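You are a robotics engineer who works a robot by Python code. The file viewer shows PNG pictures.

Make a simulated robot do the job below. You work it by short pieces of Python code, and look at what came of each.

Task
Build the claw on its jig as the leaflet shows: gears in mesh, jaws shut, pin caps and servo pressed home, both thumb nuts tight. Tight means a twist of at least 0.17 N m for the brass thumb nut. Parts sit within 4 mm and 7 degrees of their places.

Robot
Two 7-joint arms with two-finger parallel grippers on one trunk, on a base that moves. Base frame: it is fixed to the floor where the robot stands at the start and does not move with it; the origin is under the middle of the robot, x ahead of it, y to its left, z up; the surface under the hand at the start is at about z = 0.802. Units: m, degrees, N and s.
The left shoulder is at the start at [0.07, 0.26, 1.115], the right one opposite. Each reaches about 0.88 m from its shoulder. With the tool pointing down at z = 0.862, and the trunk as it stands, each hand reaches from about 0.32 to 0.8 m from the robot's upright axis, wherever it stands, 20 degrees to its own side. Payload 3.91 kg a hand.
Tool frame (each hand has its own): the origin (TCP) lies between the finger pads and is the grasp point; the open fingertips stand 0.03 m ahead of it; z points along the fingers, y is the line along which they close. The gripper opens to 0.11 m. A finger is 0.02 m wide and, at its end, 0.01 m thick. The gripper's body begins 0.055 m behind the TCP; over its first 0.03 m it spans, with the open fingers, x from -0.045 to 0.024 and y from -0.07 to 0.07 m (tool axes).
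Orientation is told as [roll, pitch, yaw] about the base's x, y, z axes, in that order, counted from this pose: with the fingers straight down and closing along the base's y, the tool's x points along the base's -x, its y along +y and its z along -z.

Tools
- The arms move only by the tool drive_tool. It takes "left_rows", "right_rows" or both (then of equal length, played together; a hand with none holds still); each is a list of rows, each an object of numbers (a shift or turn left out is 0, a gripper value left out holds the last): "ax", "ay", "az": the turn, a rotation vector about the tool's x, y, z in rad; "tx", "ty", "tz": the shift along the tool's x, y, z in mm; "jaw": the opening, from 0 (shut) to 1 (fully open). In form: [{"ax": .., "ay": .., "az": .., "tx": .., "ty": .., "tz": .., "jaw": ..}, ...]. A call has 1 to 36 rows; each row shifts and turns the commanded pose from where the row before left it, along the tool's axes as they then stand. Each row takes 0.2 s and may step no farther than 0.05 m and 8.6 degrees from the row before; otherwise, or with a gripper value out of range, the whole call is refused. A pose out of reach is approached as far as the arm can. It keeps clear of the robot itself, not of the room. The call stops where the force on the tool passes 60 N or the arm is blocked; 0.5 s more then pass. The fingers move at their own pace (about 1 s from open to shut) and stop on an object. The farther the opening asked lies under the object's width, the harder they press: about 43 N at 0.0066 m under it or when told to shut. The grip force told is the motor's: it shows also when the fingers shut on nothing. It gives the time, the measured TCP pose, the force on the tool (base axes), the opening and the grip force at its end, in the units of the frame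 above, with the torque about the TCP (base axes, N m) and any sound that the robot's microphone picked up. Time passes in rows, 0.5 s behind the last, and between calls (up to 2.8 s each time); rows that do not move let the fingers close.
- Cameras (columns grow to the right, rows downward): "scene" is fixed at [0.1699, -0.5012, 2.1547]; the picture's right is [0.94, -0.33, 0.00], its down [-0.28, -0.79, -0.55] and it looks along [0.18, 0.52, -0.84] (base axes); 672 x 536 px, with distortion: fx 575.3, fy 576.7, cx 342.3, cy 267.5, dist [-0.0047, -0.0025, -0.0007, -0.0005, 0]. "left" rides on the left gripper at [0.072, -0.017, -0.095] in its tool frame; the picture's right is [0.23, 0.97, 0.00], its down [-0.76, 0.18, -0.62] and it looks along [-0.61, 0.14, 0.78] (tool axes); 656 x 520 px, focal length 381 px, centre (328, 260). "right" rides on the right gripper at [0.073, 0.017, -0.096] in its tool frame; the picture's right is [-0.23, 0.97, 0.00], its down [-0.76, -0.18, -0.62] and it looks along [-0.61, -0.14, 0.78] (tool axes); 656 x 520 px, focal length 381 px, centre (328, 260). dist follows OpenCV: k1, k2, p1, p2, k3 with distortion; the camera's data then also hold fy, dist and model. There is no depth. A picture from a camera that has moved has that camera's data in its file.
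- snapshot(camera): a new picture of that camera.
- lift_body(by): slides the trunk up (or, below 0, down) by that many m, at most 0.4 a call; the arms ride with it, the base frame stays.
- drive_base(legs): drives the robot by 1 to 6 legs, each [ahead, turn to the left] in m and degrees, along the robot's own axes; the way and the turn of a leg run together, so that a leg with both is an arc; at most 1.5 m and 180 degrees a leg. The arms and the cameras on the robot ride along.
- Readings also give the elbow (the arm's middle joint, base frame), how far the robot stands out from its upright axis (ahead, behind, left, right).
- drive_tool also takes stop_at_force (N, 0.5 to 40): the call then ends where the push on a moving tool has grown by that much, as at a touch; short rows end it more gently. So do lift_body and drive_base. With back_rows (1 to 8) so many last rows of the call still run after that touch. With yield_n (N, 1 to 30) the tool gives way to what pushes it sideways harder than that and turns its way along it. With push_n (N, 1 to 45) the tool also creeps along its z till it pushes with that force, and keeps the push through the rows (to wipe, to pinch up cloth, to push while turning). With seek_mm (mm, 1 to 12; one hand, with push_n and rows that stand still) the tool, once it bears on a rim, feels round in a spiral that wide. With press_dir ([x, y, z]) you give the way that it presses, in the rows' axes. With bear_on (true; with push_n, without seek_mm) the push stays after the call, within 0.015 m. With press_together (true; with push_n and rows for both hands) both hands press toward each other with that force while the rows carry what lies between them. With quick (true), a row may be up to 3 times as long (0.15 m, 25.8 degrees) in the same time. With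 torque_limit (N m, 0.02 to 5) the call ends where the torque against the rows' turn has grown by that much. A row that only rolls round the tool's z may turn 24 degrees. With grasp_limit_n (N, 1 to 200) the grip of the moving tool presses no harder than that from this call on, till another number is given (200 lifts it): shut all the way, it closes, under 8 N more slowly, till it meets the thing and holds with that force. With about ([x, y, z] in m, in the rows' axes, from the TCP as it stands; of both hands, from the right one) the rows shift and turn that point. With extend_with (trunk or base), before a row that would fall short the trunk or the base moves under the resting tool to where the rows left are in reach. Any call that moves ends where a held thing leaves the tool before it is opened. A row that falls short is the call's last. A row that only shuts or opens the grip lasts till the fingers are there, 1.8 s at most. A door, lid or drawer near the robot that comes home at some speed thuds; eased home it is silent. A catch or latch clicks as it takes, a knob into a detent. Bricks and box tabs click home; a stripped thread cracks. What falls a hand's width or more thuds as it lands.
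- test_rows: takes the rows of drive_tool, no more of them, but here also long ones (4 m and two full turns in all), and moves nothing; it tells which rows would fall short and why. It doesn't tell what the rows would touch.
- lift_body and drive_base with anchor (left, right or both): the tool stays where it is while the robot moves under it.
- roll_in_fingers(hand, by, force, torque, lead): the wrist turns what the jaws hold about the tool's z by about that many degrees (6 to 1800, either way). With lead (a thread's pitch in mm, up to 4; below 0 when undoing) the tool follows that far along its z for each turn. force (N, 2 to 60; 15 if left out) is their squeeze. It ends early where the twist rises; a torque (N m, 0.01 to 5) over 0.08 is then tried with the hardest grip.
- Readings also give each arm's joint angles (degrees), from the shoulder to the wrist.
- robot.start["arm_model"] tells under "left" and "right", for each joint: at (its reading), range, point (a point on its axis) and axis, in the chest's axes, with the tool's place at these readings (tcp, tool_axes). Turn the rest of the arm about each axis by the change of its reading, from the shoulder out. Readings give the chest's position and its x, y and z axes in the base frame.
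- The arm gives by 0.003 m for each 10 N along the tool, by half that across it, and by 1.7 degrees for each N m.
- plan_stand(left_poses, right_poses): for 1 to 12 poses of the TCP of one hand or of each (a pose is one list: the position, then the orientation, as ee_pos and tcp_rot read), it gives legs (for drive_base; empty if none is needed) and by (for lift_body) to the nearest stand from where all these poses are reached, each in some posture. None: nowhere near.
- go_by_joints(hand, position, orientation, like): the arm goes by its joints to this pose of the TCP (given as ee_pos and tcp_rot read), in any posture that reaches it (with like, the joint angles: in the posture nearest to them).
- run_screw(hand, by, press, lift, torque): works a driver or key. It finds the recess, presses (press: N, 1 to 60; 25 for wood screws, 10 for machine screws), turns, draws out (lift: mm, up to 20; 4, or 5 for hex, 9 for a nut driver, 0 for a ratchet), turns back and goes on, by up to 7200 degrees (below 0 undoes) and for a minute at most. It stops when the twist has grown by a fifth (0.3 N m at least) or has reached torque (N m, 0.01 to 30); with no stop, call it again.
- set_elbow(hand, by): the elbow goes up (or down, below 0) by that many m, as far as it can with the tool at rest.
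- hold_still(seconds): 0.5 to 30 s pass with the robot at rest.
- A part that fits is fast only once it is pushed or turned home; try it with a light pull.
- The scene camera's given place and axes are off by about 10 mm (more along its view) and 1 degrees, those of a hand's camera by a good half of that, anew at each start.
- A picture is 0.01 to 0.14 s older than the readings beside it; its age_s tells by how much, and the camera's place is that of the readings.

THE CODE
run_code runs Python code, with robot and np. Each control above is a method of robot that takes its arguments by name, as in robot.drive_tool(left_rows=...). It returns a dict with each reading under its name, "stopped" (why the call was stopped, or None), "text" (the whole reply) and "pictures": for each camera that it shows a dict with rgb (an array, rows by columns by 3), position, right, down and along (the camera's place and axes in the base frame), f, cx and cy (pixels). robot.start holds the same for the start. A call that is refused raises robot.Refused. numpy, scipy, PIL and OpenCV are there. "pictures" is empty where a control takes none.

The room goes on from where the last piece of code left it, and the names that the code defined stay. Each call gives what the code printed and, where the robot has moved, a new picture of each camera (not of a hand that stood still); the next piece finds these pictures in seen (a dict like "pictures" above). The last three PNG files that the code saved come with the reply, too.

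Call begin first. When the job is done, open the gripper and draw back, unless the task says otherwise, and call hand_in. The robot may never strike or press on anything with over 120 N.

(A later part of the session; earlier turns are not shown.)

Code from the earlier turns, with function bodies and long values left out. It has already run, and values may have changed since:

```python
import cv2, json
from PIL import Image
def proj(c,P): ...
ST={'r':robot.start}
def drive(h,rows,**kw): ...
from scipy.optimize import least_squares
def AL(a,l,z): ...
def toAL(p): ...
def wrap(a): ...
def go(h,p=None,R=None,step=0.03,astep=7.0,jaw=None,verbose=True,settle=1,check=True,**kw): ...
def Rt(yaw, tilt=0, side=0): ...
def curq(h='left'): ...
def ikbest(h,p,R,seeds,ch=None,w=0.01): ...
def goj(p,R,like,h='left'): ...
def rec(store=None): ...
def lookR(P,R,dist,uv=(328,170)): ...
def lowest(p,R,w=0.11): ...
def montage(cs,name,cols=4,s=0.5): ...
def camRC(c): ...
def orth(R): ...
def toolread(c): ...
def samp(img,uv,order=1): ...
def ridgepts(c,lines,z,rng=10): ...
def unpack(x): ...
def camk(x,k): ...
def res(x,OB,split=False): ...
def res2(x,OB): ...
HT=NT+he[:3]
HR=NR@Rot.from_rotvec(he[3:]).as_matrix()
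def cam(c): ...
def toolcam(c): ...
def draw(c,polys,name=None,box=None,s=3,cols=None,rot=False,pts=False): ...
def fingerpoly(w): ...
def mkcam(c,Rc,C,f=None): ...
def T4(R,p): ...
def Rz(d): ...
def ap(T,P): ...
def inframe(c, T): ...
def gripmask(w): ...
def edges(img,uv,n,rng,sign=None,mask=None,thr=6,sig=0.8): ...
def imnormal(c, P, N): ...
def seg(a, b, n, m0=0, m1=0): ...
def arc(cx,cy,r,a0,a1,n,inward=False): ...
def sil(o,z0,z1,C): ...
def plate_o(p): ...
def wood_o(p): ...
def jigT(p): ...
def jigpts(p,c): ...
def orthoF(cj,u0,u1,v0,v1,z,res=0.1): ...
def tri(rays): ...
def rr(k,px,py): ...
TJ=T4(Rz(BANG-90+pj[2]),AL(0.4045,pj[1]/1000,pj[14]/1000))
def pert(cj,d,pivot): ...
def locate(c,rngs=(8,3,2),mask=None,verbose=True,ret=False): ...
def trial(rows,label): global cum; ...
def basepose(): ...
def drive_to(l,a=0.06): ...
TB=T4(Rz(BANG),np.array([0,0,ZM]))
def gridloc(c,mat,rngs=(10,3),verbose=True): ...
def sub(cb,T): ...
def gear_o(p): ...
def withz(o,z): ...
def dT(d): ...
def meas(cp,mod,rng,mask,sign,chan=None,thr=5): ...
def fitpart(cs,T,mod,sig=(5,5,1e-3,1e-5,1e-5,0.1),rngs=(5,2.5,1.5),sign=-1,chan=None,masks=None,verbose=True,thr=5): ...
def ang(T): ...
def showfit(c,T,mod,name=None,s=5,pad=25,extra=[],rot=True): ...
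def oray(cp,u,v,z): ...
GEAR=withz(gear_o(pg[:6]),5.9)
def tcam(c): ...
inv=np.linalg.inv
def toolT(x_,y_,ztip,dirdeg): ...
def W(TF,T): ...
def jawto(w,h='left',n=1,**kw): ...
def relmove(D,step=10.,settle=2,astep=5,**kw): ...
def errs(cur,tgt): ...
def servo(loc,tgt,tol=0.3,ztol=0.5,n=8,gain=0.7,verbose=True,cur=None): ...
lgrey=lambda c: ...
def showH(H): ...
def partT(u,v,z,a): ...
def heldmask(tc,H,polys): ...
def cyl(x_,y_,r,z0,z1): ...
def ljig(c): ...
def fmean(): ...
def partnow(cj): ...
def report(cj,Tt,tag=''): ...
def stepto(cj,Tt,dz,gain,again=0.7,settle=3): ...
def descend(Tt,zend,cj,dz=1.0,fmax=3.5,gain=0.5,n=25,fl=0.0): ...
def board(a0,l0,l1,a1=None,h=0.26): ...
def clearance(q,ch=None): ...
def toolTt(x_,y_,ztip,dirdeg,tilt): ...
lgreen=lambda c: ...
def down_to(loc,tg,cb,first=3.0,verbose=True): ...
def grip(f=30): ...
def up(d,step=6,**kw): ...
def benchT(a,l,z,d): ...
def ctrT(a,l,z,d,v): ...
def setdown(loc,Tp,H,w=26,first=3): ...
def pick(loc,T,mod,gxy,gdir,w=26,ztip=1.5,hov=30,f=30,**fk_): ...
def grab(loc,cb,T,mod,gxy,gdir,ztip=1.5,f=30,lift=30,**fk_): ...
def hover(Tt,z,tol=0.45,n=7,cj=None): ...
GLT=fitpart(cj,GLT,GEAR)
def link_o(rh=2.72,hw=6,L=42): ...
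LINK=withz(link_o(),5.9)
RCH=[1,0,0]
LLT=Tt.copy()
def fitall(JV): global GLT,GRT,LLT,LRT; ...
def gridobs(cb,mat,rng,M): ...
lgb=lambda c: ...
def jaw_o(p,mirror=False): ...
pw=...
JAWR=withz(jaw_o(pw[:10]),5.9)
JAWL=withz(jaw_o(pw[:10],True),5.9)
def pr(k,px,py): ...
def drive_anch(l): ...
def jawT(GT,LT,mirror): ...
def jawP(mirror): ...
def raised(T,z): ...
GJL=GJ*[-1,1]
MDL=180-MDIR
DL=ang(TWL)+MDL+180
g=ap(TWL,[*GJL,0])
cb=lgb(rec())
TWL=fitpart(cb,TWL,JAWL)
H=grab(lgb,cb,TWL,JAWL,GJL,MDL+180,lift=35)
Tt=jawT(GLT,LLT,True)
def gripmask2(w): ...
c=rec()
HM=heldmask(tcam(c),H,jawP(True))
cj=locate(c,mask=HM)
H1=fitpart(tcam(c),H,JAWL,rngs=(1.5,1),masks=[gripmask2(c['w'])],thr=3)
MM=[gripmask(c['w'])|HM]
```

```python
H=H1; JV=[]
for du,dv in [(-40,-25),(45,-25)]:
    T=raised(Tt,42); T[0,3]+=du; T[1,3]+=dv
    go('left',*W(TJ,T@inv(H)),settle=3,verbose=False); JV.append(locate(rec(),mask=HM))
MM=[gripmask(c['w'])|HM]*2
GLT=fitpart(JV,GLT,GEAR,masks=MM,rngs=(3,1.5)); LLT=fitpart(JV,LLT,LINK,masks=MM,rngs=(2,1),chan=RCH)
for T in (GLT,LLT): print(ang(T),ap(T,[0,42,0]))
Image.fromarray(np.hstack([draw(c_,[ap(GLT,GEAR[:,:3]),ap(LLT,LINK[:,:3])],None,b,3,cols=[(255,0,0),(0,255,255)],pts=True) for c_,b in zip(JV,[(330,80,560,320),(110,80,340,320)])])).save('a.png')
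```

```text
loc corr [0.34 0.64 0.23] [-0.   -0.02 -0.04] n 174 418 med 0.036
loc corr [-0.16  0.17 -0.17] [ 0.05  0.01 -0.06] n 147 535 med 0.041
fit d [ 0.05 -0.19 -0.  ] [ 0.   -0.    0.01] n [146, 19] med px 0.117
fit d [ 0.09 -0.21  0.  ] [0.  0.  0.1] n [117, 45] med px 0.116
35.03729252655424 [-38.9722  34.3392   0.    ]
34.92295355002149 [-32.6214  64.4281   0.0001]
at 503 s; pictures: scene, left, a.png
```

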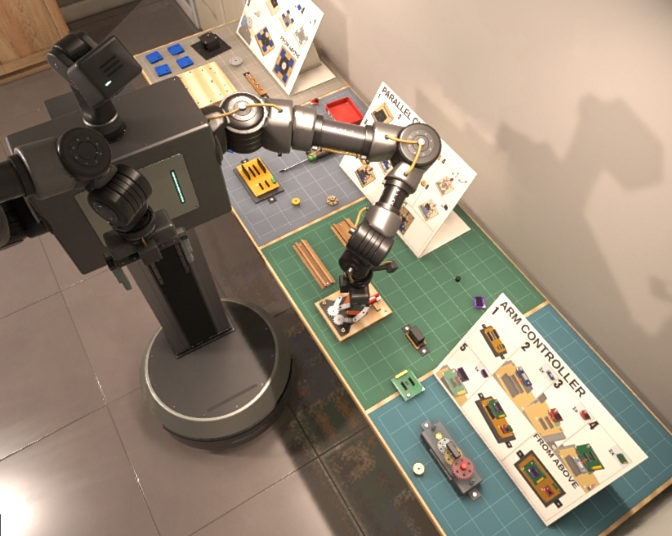

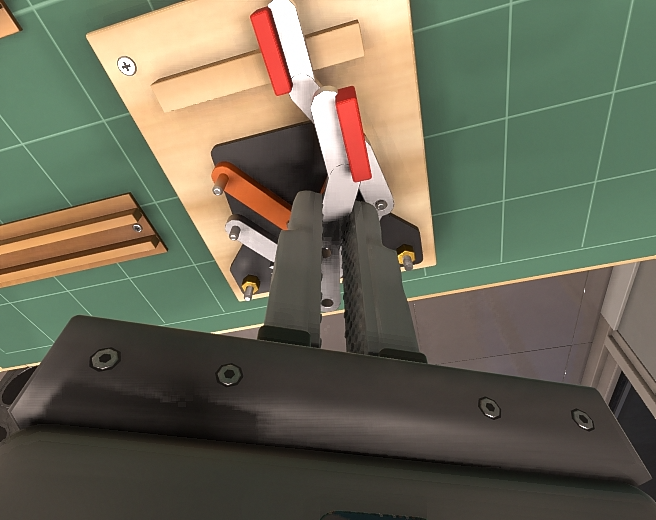

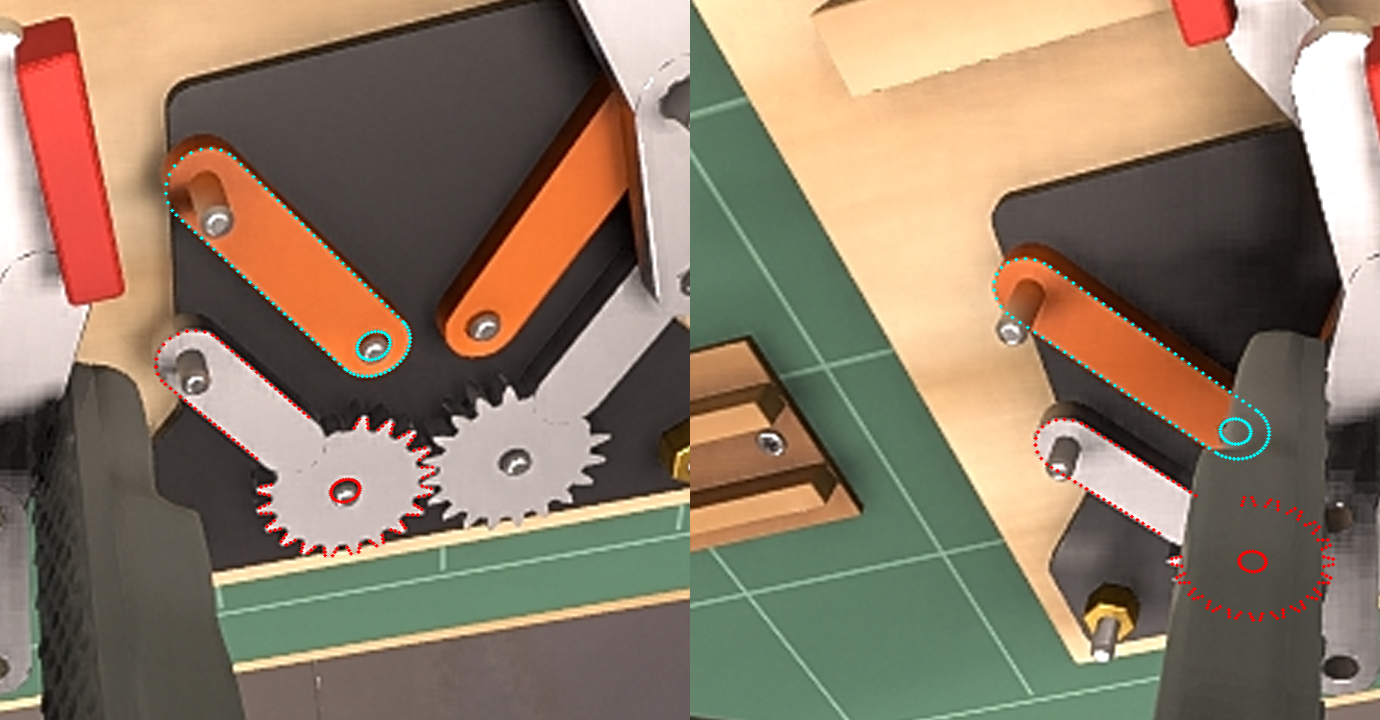

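```python
Tt=jawT(GLT,LLT,True); print(Tt[:3,3],ang(Tt))
go('left',*W(TJ,raised(Tt,38)@inv(H)),settle=3,verbose=False)
cj=hover(Tt,21.5)
cj=descend(Tt,15.5,cj,gain=0.3,fmax=2.5)
draw(cj,[],'a.png',(280,160,400,330),6,rot=False);
```

```text
[-38.9469  34.4592   6.    ] -0.6647225941539285
hover z 37.8 exy [0.63 0.27] ea [-0.07 -0.13 -0.18] F [-0.4  0.  -0.4] M [0.02, 0.01, 0.0]
hover z 24.28 exy [-0.18  0.6 ] ea [ 0.05 -0.    0.11] F [ 0.3  0.1 -0.2] M [0.01, -0.02, -0.01]
hover z 22.94 exy [-0.5   0.57] ea [ 0.05 -0.02  0.13] F [ 0.  -0.2 -0.5] M [0.02, 0.0, 0.0]
hover z 22.43 exy [ 0.1  -0.33] ea [ 0.05 -0.02  0.12] F [-0.   0.  -0.4] M [0.0, 0.01, -0.01]
hover z 22.47 exy [ 0.14 -0.29] ea [ 0.05 -0.02  0.12] F [-0.  -0.1  0.1] M [-0.01, 0.04, 0.02]
hover z 21.18 exy [ 0.03 -0.43] ea [ 0.05 -0.02  0.12] F [-0.4 -0.3  0.1] M [-0.01, 0.02, 0.04]
down z 19.89 exy [-0.05 -0.59] ea [ 0.05 -0.02  0.12] F [ 0.1  0.4 -0.1] M [-0.02, 0.01, 0.01]
down z 18.63 exy [-0.51 -0.61] ea [ 0.07 -0.03 -0.38] F [ 0.3 -0.1  0. ] M [0.01, 0.01, -0.04]
down z 18.0 exy [ 0.29 -0.17] ea [-0.36  0.23  0.13] F [-0.3  0.3 -0. ] M [0.04, 0.02, -0.01]
down z 17.11 exy [ 0.19 -0.17] ea [ 0.11 -0.05  0.12] F [ 0.1  0.2 -0.1] M [0.02, 0.01, -0.03]
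down z 17.13 exy [ 0.16 -0.28] ea [ 0.1  -0.04  0.13] F [-0.1  0.1  0. ] M [0.02, -0.05, -0.01]
down z 16.19 exy [0.12 0.44] ea [ 0.11 -0.06 -0.36] F [ 0.1 -0.2 -0.2] M [-0.01, 0.02, -0.01]
down z 15.59 exy [-0.35  0.43] ea [-0.33  0.18  0.16] F [-0.3  0.4 -0.3] M [0.03, 0.03, -0.02]
at 516 s; pictures: scene, left, a.png
```

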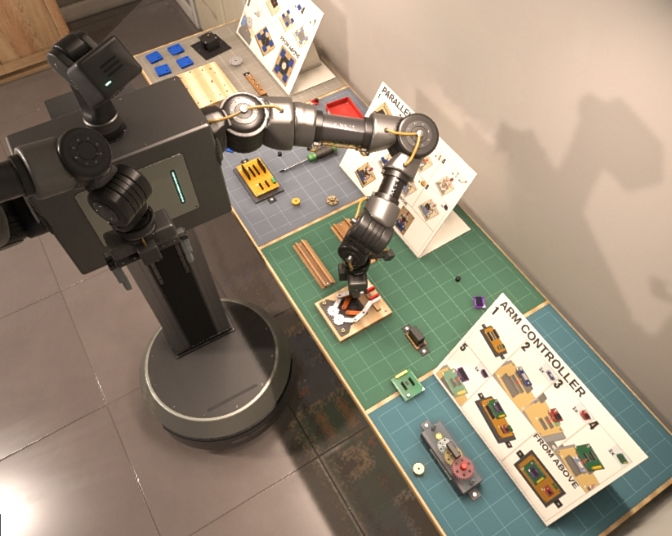

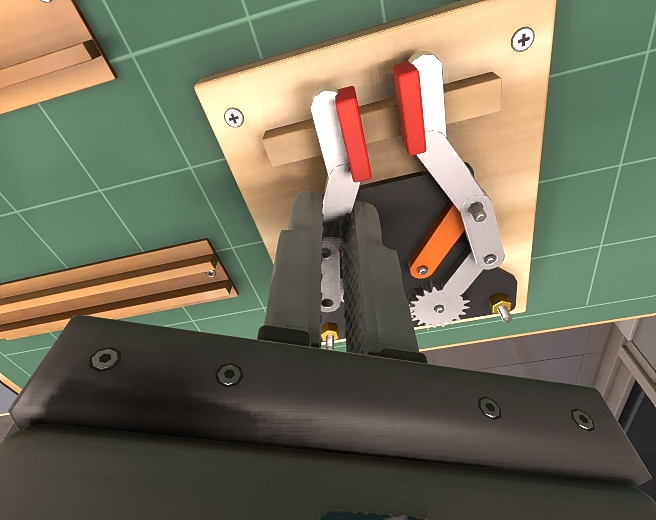

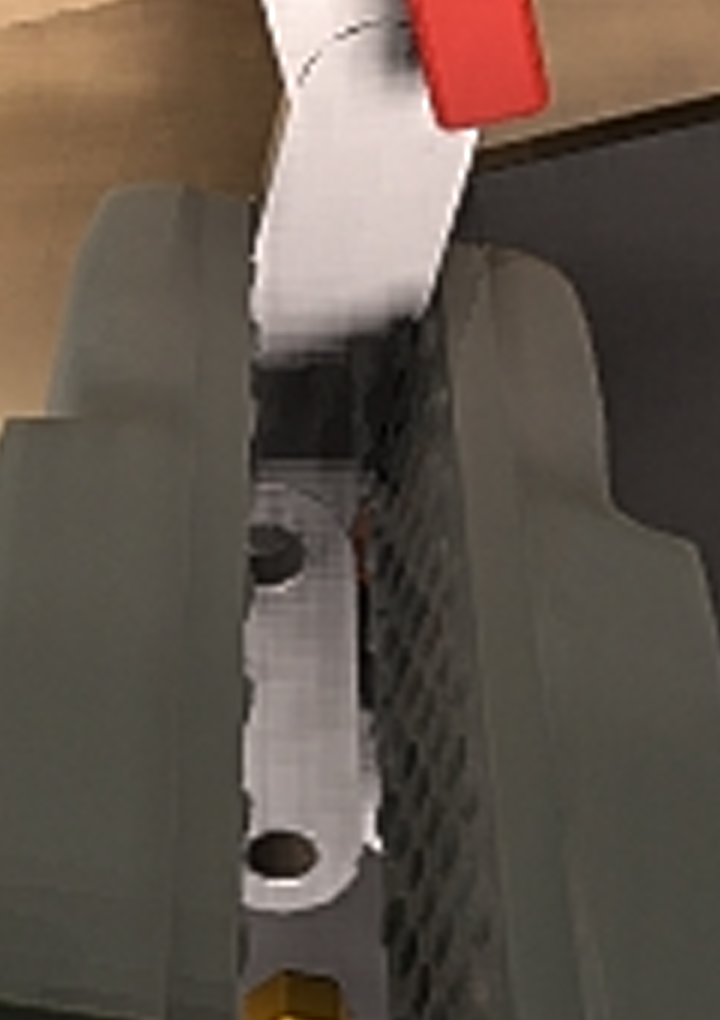

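```python
cj=descend(Tt,6.4,cj,gain=0.3,fmax=2.0)
draw(cj,[],'a.png',(280,160,400,330),6,rot=False);
```

```text
down z 14.79 exy [-0.45  0.28] ea [ 0.11 -0.08  0.17] F [-0.   0.2  0.2] M [-0.01, -0.01, -0.02]
down z 13.5 exy [-0.94  0.18] ea [ 0.12 -0.09 -0.34] F [-0.   0.  -0.1] M [-0.02, 0.02, 0.0]
down z 12.83 exy [ 0.29 -0.05] ea [-0.09  0.06 -0.09] F [ 0.1 -0.4 -0.1] M [0.01, 0.0, 0.0]
down z 11.57 exy [ 0.16 -0.29] ea [-0.08  0.06 -0.09] F [ 0.1 -0.4 -0.1] M [-0.05, 0.01, -0.03]
down z 10.3 exy [ 0.08 -0.41] ea [-0.08  0.06 -0.09] F [-0.1 -0.3  0.3] M [0.01, -0.03, 0.04]
down z 8.46 exy [0.46 0.22] ea [-0.08  0.06 -0.09] F [ 0.   0.2 -0.4] M [0.03, -0.03, 0.02]
down z 7.76 exy [-0.34  0.2 ] ea [-0.06  0.05  0.42] F [0.  0.4 0.1] M [0.04, 0.01, 0.0]
down z 6.85 exy [-0.85  0.09] ea [ 0.37 -0.23 -0.1 ] F [-0.5  0.1  0.3] M [-0.01, 0.0, 0.02]
down z 6.2 exy [-0.1  -0.61] ea [-0.03  0.02 -0.09] F [ 0.2 -0.2  0. ] M [-0.01, 0.01, 0.0]
at 524 s; pictures: scene, left, a.png
```

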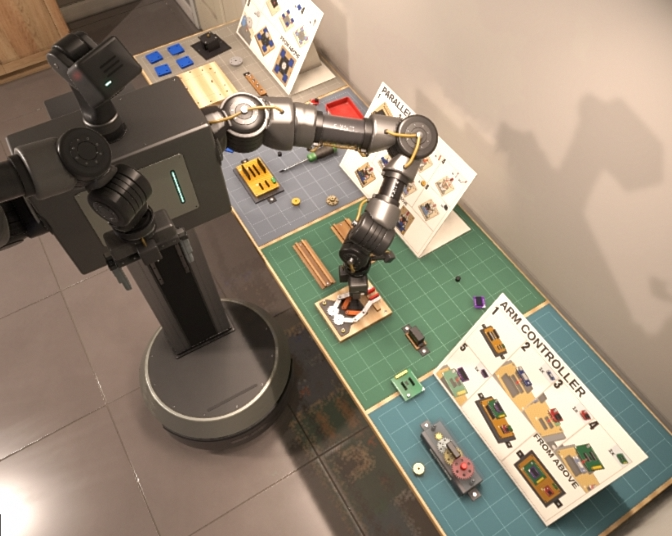

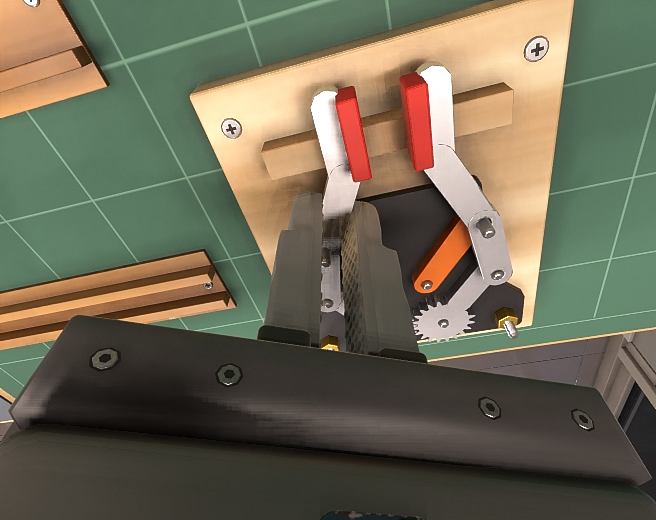

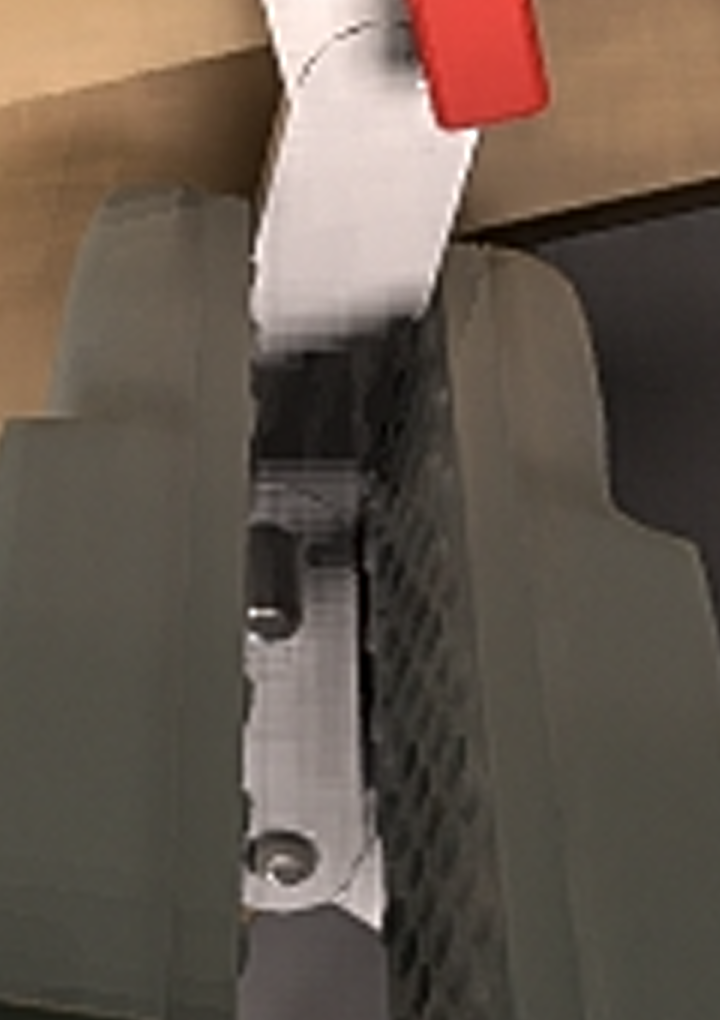

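```python
jawto(20); up(20,step=4); up(20)
WLT=Tt.copy()
def jigtool(u,v,ztip,dirdeg): return toolT(u,v,ztip,dirdeg)
go('left',*W(TJ,jigtool(0,113,40,270)),jaw=58/110,settle=3)
lj0=lambda c: locate(c,verbose=False)
cj=lj0(rec())
WLT=fitpart(cj,WLT,JAWL); WRT=fitpart(cj,raised(partT(39.6,34,6,0),6),JAWR)
for T in (WLT,WRT): print(T[:3,3],ang(T))
cj=down_to(lj0,jigtool(0,113,8.5,270),cj)
```

```text
left [0.4854 0.202  0.891 ] [   0.    -0.2 -167. ] F [0.3, -0.1, -0.1] T [-0.01, 0.03, 0.0] w 0.058 g 0.1 J [70.9, 70.6, -99.1, 119.0, -68.6, -18.2, 46.8]
fit d [0.42 0.75 0.  ] [ 0.   -0.    0.36] n [31] med px 0.174
fit d [-0.11 -0.52  0.  ] [-0.   -0.   -0.18] n [131] med px 0.108
[-38.5221  35.2089   6.    ] -0.30461797153780096
[39.4852 33.4784  6.    ] -0.18208581388643802
  e [-0.05  0.82 -3.01] [-0.35  0.11  0.07] [0.0, -0.13, 0.05]
  e [-0.32 -0.1   0.15] [ 0.13 -0.14  0.05] [-0.08, 0.08, -0.25]
at 532 s; pictures: scene, left
```

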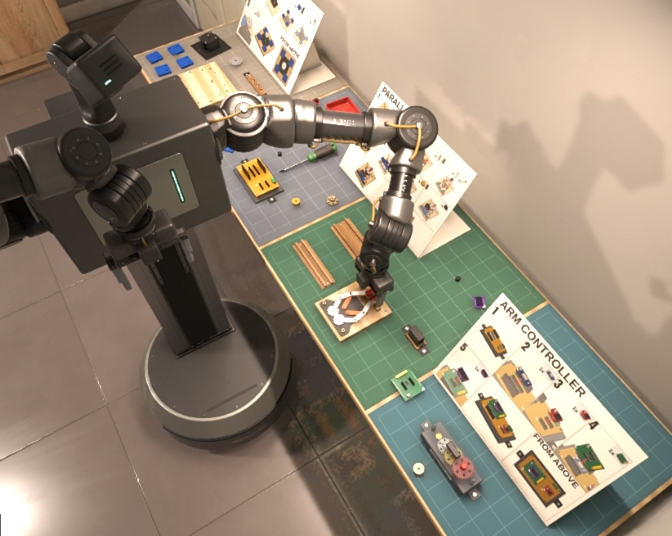

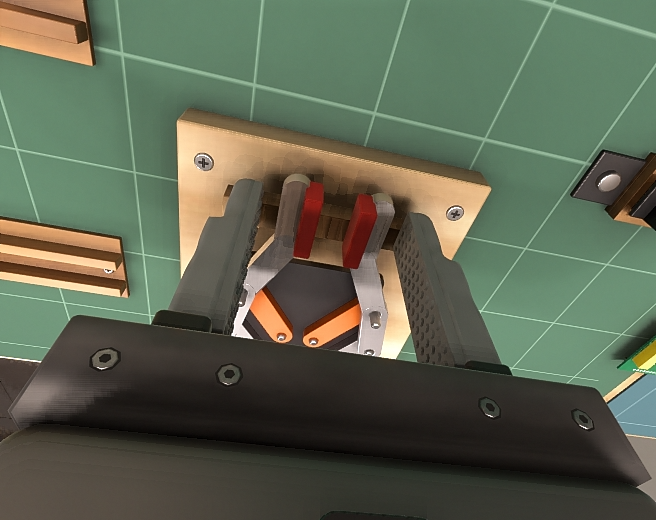

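```python
ims=[]
for w,dx in [(47,0),(43,1.2),(39,1.3),(35,1.1),(31.5,0.9)]:
    r=drive('left',[dict(jaw=w/110,tx=dx),{},{},{}],grasp_limit_n=5)
    print(w,r['left_width'],r['left_finger_force'],fmean().round(1),r['stopped'])
    cj=lj0(rec()); ims.append(draw(cj,[],None,(220,150,440,360),2.2))
    if np.linalg.norm(fmean())>5: break
montage(ims,'a.png',3,1)
```

```text
47 0.0485 0.0 [-0.1 -0.2  0. ] None
43 0.0422 0.0 [ 0.   0.3 -0.2] None
39 0.0393 0.1 [ 0.3 -0.  -0. ] None
35 0.0351 0.0 [-0.2 -0.   0. ] None
31.5 0.0318 1.6 [0.1 1.6 1.1] None
at 538 s; pictures: scene, left, a.png
```

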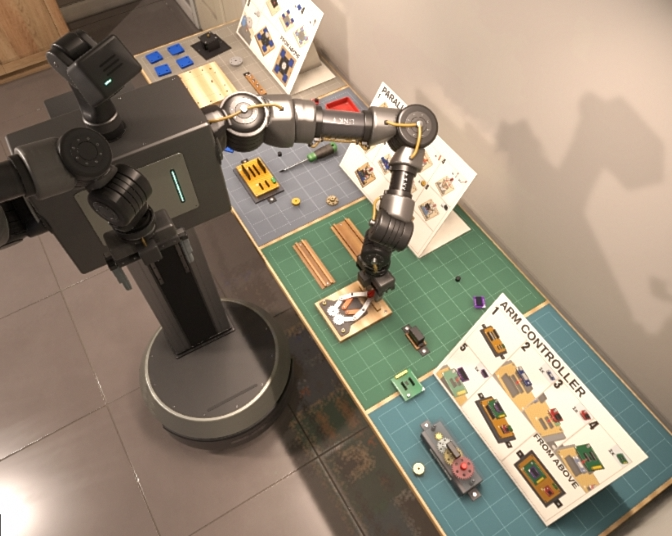

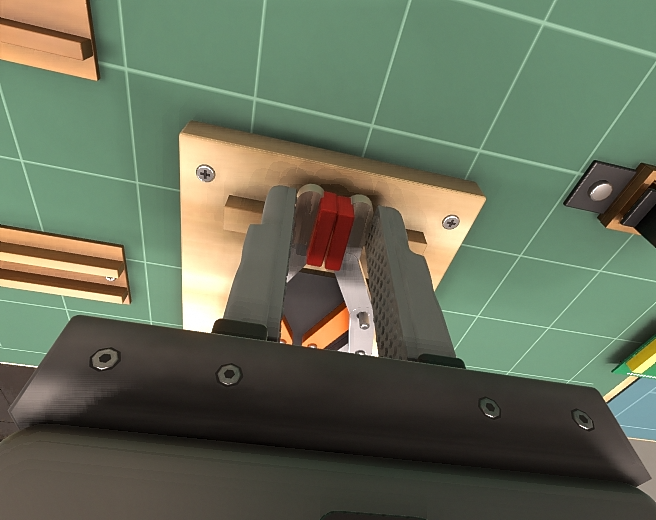

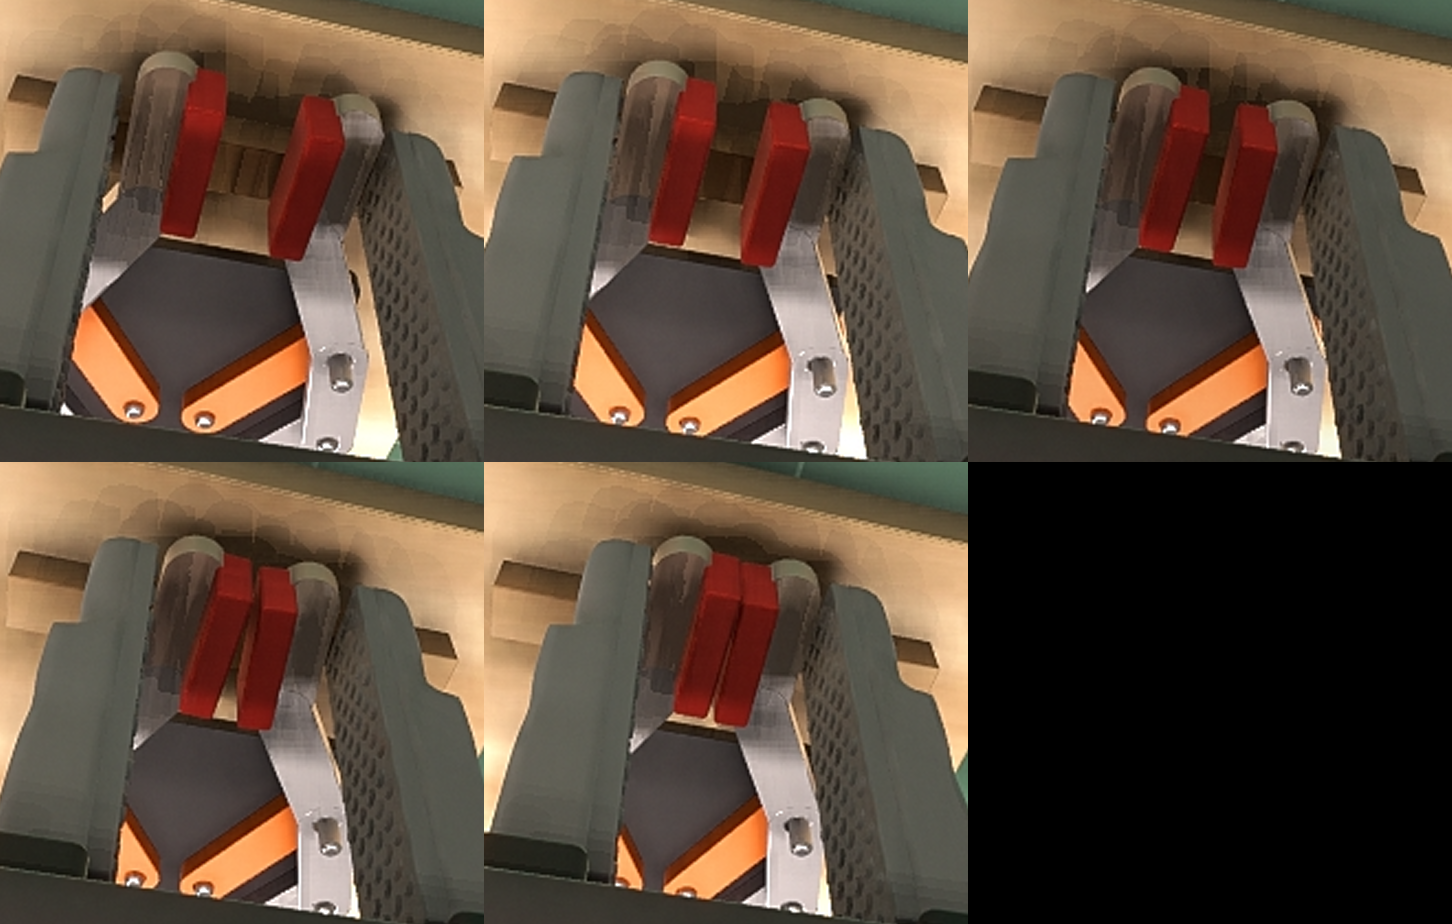

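```python
r=drive('left',[dict(jaw=0),dict(tx=0.8),{},{},{}],grasp_limit_n=5); print(r['left_width'],r['left_finger_force'],fmean().round(1))
jawto(45); up(20,step=4); up(25)
def survey(views=[(193,20,0.2),(103,10,0.2),(13,22,0.2)],ctr=(0,55)):
    JV=[]; jawto(110)
    for yaw,tilt,dist in views:
        R=Rt(yaw,tilt); p=lookR(ap(TJ,[ctr[0]/1000,ctr[1]/1000,0.01]),R,dist,(328,165)); assert lowest(p,R)>0.862,lowest(p,R)
        go('left',p,R,settle=3,verbose=False); JV.append(locate(rec(),verbose=False))
    return JV
JV=survey()
def ovl(cj,z,name=None,res=0.14): 
    im=orthoF(cj,-68,68,-28,140,z,res)
    if name: Image.fromarray(im).save(name)
    return im
ovl(JV[2],12,'a.png');
```

```text
0.031 4.6 [0.5 2.5 1.1]
at 558 s; pictures: scene, left, a.png
```

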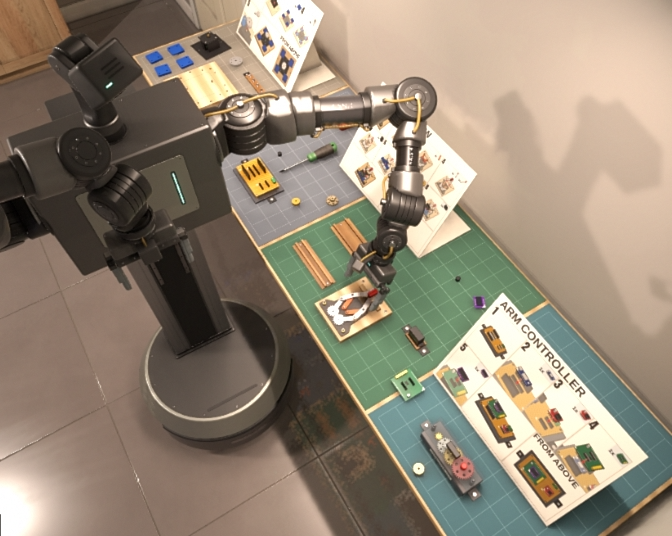

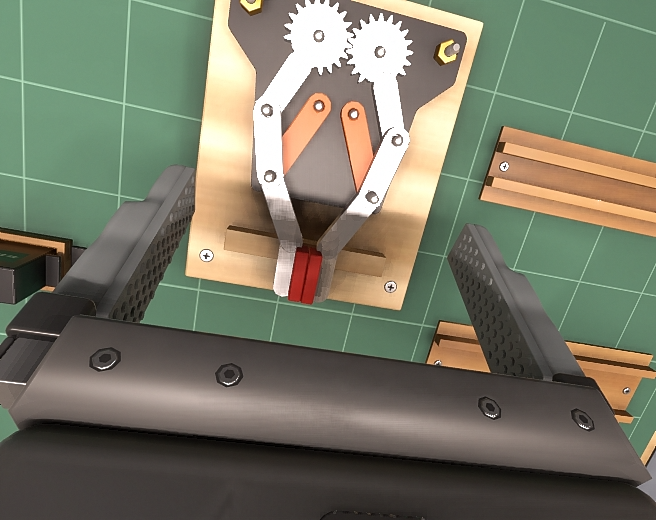

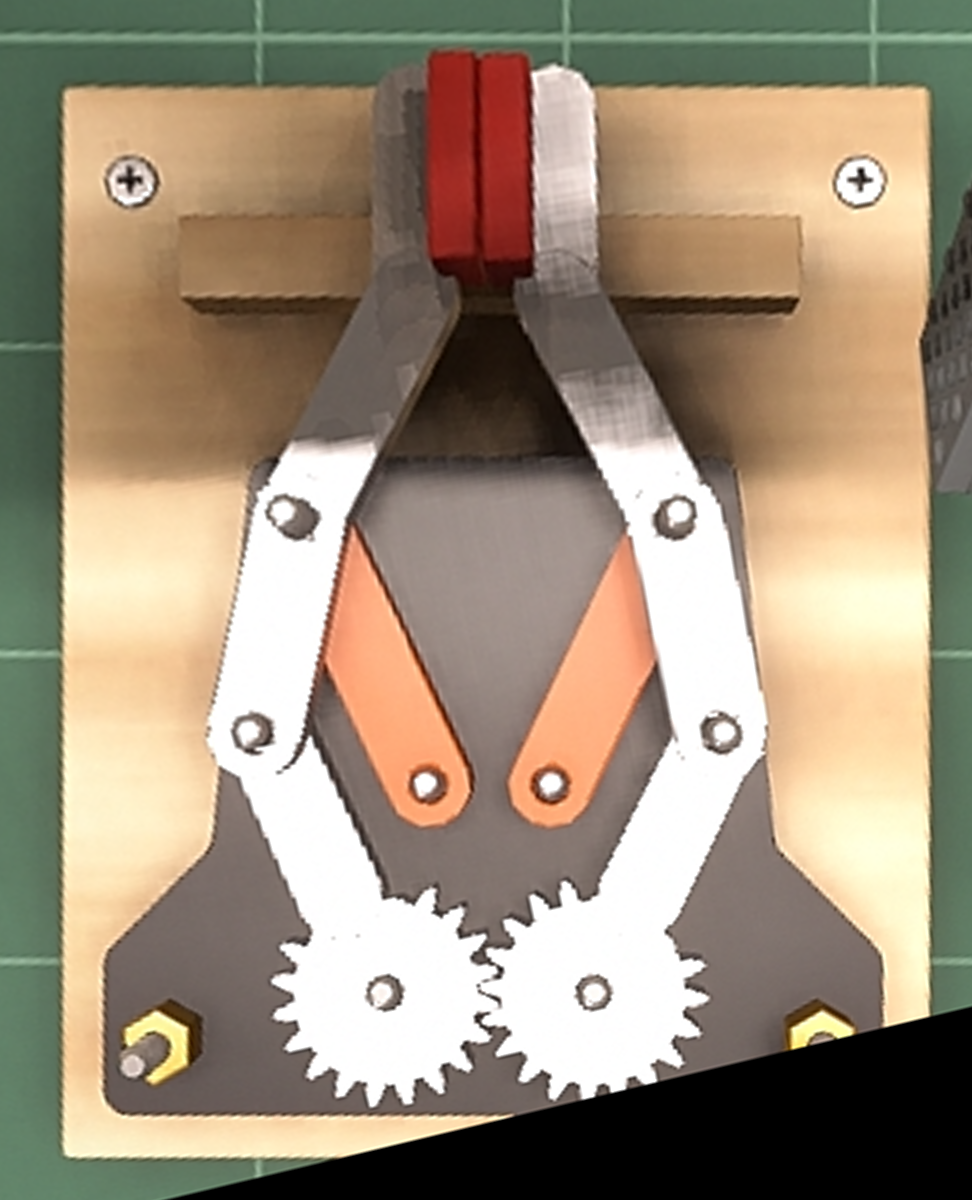

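```python
GLT=partT(-15,0,0,24.7);GRT=partT(15,0,0,-24.7);LLT=partT(-9,30,0,24.7);LRT=partT(9,30,0,-24.7)
WLT=partT(-32.6,38.2,6,0);WRT=partT(32.6,38.2,6,0)
GEARs=GEAR[GEAR[:,1]<33]; LINKs=LINK[LINK[:,1]<22]
def fitall(JV,gears=True):
    global GLT,GRT,LLT,LRT,WLT,WRT
    if gears:
        GLT=fitpart(JV,GLT,GEARs,rngs=(3,1.5),verbose=False); GRT=fitpart(JV,GRT,GEARs,rngs=(3,1.5),verbose=False)
        LLT=fitpart(JV,LLT,LINKs,chan=RCH,rngs=(2,1),verbose=False); LRT=fitpart(JV,LRT,LINKs,chan=RCH,rngs=(2,1),verbose=False)
        for n,T in zip(['GL','GR','LL','LR'],[GLT,GRT,LLT,LRT]): print(n,T[:2,3].round(2),round(ang(T),2),'pin',ap(T,[0,42,0])[:2].round(2))
    WLT=fitpart(JV,WLT,JAWL,rngs=(3,1.5),sig=(2,2,1,0.01,0.01,0.05)); WRT=fitpart(JV,WRT,JAWR,rngs=(3,1.5),sig=(2,2,1,0.01,0.01,0.05))
    for n,T,s in (('WL',WLT,-1),('WR',WRT,1)): print(n,T[:3,3].round(2),round(ang(T),2),'mid',ap(T,[s*pw[1],pw[2],0]).round(2),'tip',ap(T,[s*-22,88,0]).round(2))
fitall(JV)
def dome(JV,P0,r=2.35):
    # circle fit of a pin's top on all views
    ims=[]
    for c_ in JV:
        im=orthoF(c_,P0[0]-8,P0[0]+8,P0[1]-8,P0[1]+8,P0[2],0.04); cv2.circle(im,(200,200),int(r/0.04),(255,0,0),1); ims.append(im)
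    return np.hstack(ims)
Image.fromarray(np.vstack([dome(JV,ap(LLT,[0,42,18.8])),dome(JV,ap(LRT,[0,42,18.8]))])).save('a.png')
```

```text
GL [-15.07  -0.4 ] 25.12 pin [-32.9   37.63]
GR [14.97 -0.38] -25.83 pin [33.27 37.42]
LL [-8.89 29.67] 25.12 pin [-26.72  67.7 ]
LR [ 8.77 29.67] -25.27 pin [26.7  67.65]
fit d [ 0.41 -0.76 -0.08] [ 0.06 -1.6  -0.24] n [158, 154, 139] med px 0.266
fit d [ 0.45 -0.68  0.15] [ 0.33 -0.33  1.03] n [162, 166, 161] med px 0.232
WL [-32.19  37.44   5.92] -0.24 mid [-26.12  67.33   6.12] tip [ -9.83 125.35   6.63]
WR [33.05 37.52  6.15] 1.03 mid [26.56 67.32  6.28] tip [  9.47 125.11   6.52]
Traceback (most recent call last):
  File "code83", line 20, in <module>
    Image.fromarray(np.vstack([dome(JV,ap(LLT,[0,42,18.8])),dome(JV,ap(LRT,[0,42,18.8]))])).save('a.png')
                    ~~~~~~~~~^^^^^^^^^^^^^^^^^^^^^^^^^^^^^^^^^^^^^^^^^^^^^^^^^^^^^^^^^^^^^
ValueError: all the input array dimensions except for the concatenation axis must match exactly, but along dimension 1, the array at index 0 has size 1203 and the array at index 1 has size 1200
at 558 s; pictures: none, as the robot has not moved
```

```python
go('left',AL(0.58,0.05,0.93),Rt(50,10),verbose=False,jaw=70/110)
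CV=[]
for yaw,tilt,dist in [(50,-22,0.2),(50,5,0.19),(140,-5,0.19)]:
    R=Rt(yaw,tilt); p=lookR(AL(0.755,0.02,0.807),R,dist,(328,160)); print(lowest(p,R),toAL(p)); assert lowest(p,R)>0.83
    go('left',p,R,settle=3,verbose=False,step=0.02); print(clearance(curq()),curq()); CV.append(gridloc(rec(),'green'))
ims=[]
for cb in CV:
    u,v=proj(cb,[755,20,6]); ims.append(draw(cb,[],None,(int(u)-30,int(v)-30,int(u)+30,int(v)+30),8,rot=True))
Image.fromarray((255*(np.hstack(ims)/255.)**0.6).astype(np.uint8)).save('a.png')
```

```text
0.8489305918267014 [0.7319 0.0053 0.8805]
{'upper': np.float64(0.282), 'fore': np.float64(0.134), 'hand': np.float64(0.13), 'cam': np.float64(0.093), 'wall': np.float64(0.243)} [  84.    57.2 -121.7   65.5  -71.6   -2.7 -130. ]
grid corr [-0.46 -0.53  0.61] [ 0.02  0.03 -0.08] n 944 med 0.043
0.8447170341117648 [0.763  0.03   0.8755]
{'upper': np.float64(0.25), 'fore': np.float64(0.113), 'hand': np.float64(0.104), 'cam': np.float64(0.15), 'wall': np.float64(0.158)} [  80.6   73.3 -115.8   65.9  -53.6   14.9 -144.4]
grid corr [-0.32  0.26  0.2 ] [-0.03  0.01 -0.02] n 749 med 0.032
0.8458223656284611 [0.7523 0.0183 0.8766]
{'upper': np.float64(0.248), 'fore': np.float64(0.145), 'hand': np.float64(0.117), 'cam': np.float64(0.18), 'wall': np.float64(0.11)} [  74.    66.6 -103.1   55.9  -67.7   12.7  -59.8]
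grid corr [-0.04 -0.57 -0.07] [-0.   -0.06  0.01] n 904 med 0.059
at 568 s; pictures: scene, left, a.png
```

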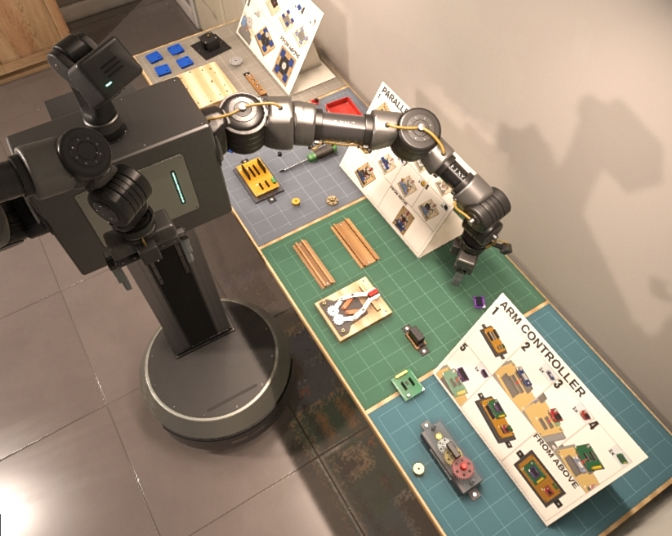

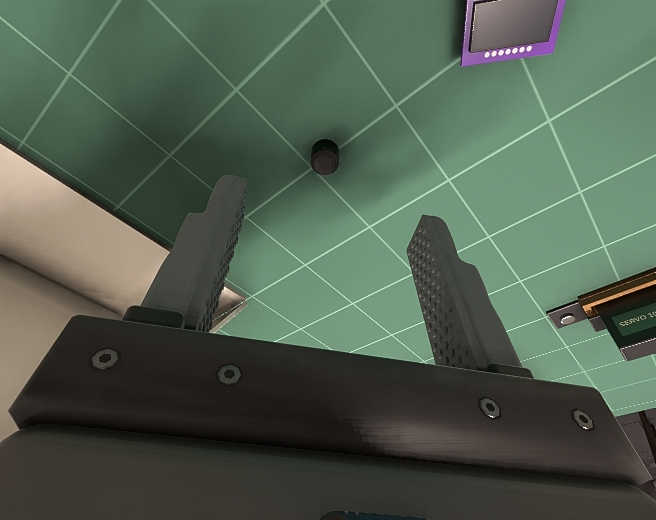

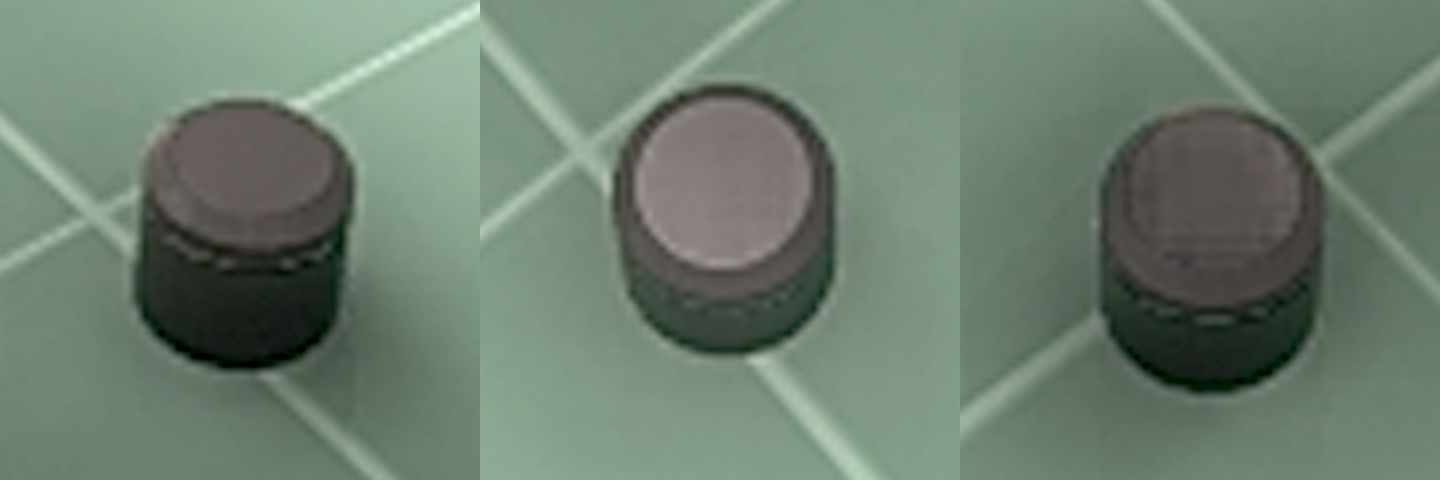

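```python
DIRS=np.c_[np.cos(np.linspace(0,2*np.pi,60,endpoint=False)),np.sin(np.linspace(0,2*np.pi,60,endpoint=False))]
def supp(c,T,circ):
    P=np.vstack([withz(arc(0,0,r,0,358,180),z)[:,:3] for r,z in circ]); uv=proj(c,ap(T,P)); s_=uv@DIRS.T; j=s_.argmax(0); return uv[j]
def fitround(cs,T,circf,p0=(),sign=1,chan=None,rngs=(5,2.5,1.5),masks=None,dof=(0,1),verbose=True,thr=4):
    if isinstance(cs,dict): cs=[cs]
    masks=masks or [gripmask(c['w']) for c in cs]; v=np.r_[np.zeros(len(dof)),p0]
    def TT(v): d=np.zeros(6); d[list(dof)]=v[:len(dof)]; return T@dT(d)
    for rng in rngs:
        O=[]
        for c,M in zip(cs,masks):
            img=np.asarray(c['rgb']).astype(float); g=img if sign is None else (img.mean(-1) if chan is None else img@np.array(chan))
            O.append(edges(g,supp(c,TT(v),circf(v[len(dof):])),DIRS,rng,sign,M,thr=thr))
        def rf(v): return np.r_[np.concatenate([((supp(c,TT(v),circf(v[len(dof):]))-q)*DIRS).sum(1)[ok] for c,(q,ok) in zip(cs,O)]),0.02*(v-np.r_[np.zeros(len(dof)),p0])]
        s=least_squares(rf,v,loss='cauchy',f_scale=max(0.3,rng*0.25),diff_step=None); v=s.x
    if verbose: print('round',v.round(2),'n',[int(o[1].sum()) for o in O],'med',round(np.median(np.abs(s.fun)),3))
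    return TT(v),v[len(dof):]
TC,pc=fitround(CV,T4(np.eye(3),[755,20,0]),lambda p:[(p[0],0),(p[0],p[1]-1.4),(p[0]-1.4,p[1])],(6.5,11),rngs=(8,4,2,1.5)); print(TC[:3,3])
CAPC=[(pc[0],0),(pc[0],pc[1]-1.4),(pc[0]-1.4,pc[1])]
def rings(T,circ): return [ap(T,withz(arc(0,0,r,0,360,49),z)[:,:3]) for r,z in circ]
def showround(c,T,circ,s=8,h=30,g=0.6,rot=True):
    u,v=proj(c,ap(T,[0,0,circ[-1][1]/2])); c2=dict(c); c2['rgb']=255*(np.asarray(c['rgb'])/255.)**g
    return draw(c2,rings(T,circ),None,(int(u)-h,int(v)-h,int(u)+h,int(v)+h),s,rot=rot)
Image.fromarray(np.hstack([showround(c_,TC,CAPC) for c_ in CV])).save('a.png')
```

```text
round [ 1.12  0.36  6.66 11.85] n [60, 60, 60] med 0.075
[756.1168  20.3625   0.    ]
at 568 s; pictures: a.png
```

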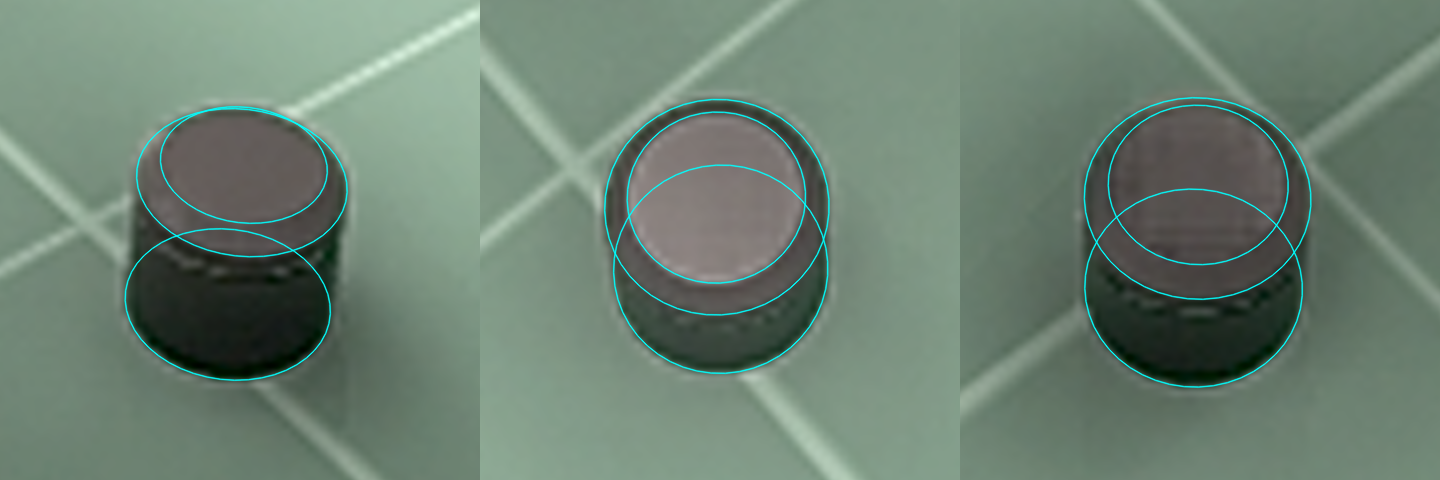

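```python
def pickround(loc,T,circ,dirdeg,w,ztip,hov=25,dx=0.,**kw):
    off=Rz(dirdeg)@[dx,0,0]; g=T[:3,3]+off
    go('left',*W(TB,toolT(g[0],g[1],hov,dirdeg)),jaw=w/110,settle=4,step=0.02,verbose=False)
    cb=loc(rec()); T2,_=fitround(cb,T,lambda p:circ,**kw); print(T2[:3,3].round(2)); return cb,T2
def grabround(loc,cb,T,circ,dirdeg,ztip,dx=0.,f=43,lift=30):
    g=T[:3,3]+Rz(dirdeg)@[dx,0,0]
    cb=down_to(loc,toolT(g[0],g[1],ztip,dirdeg),cb); H0=inv(cb['T'])@T4(Rz(dirdeg-90),T[:3,3]); showH(H0)
    grip(f); cb=loc(rec()); H=inv(cb['T'])@T4(Rz(dirdeg-90),T[:3,3]); showH(H); H[1,3]=0
    ims=[showround(tcam(cb['raw']),H,circ,h=45,s=6,g=0.5)]
    up(lift,step=5); c=rec(); ims.append(showround(tcam(c),H,circ,h=45,s=6,g=0.5)); Image.fromarray(np.hstack(ims)).save('a.png')
    return H
cb,T2=pickround(lgreen,TC,CAPC,80,30,3.5)
assert np.linalg.norm(T2[:3,3]-TC[:3,3])<1
H=grabround(lgreen,cb,TC,CAPC,80,3.5,dx=2,f=40)
```

```text
round [0.01 0.07] n [60] med 0.082
[756.13  20.44   0.  ]
  e [ 0.84 -0.96 -2.41] [0.2  0.13 0.21] [-0.34, 0.13, 0.17]
  e [ 0.32  0.81 -0.43] [-0.05 -0.29 -0.29] [0.33, 0.3, -0.1]
in tool [ 1.15 -0.34 33.93] rot [ 0.29 -0.    0.29]
left [0.7325 0.1896 0.8343] [ 0.3  0.  93.2] F [0.1, 0.6, 0.5] T [-0.01, -0.01, 0.0] w 0.0124 g 42.7 J [70.9, 67.5, -109.4, 60.2, -53.8, 11.1, -100.7]
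in tool [ 1.09 -0.12 33.58] rot [0.31 0.01 0.29]
at 577 s; pictures: scene, left, a.png
```

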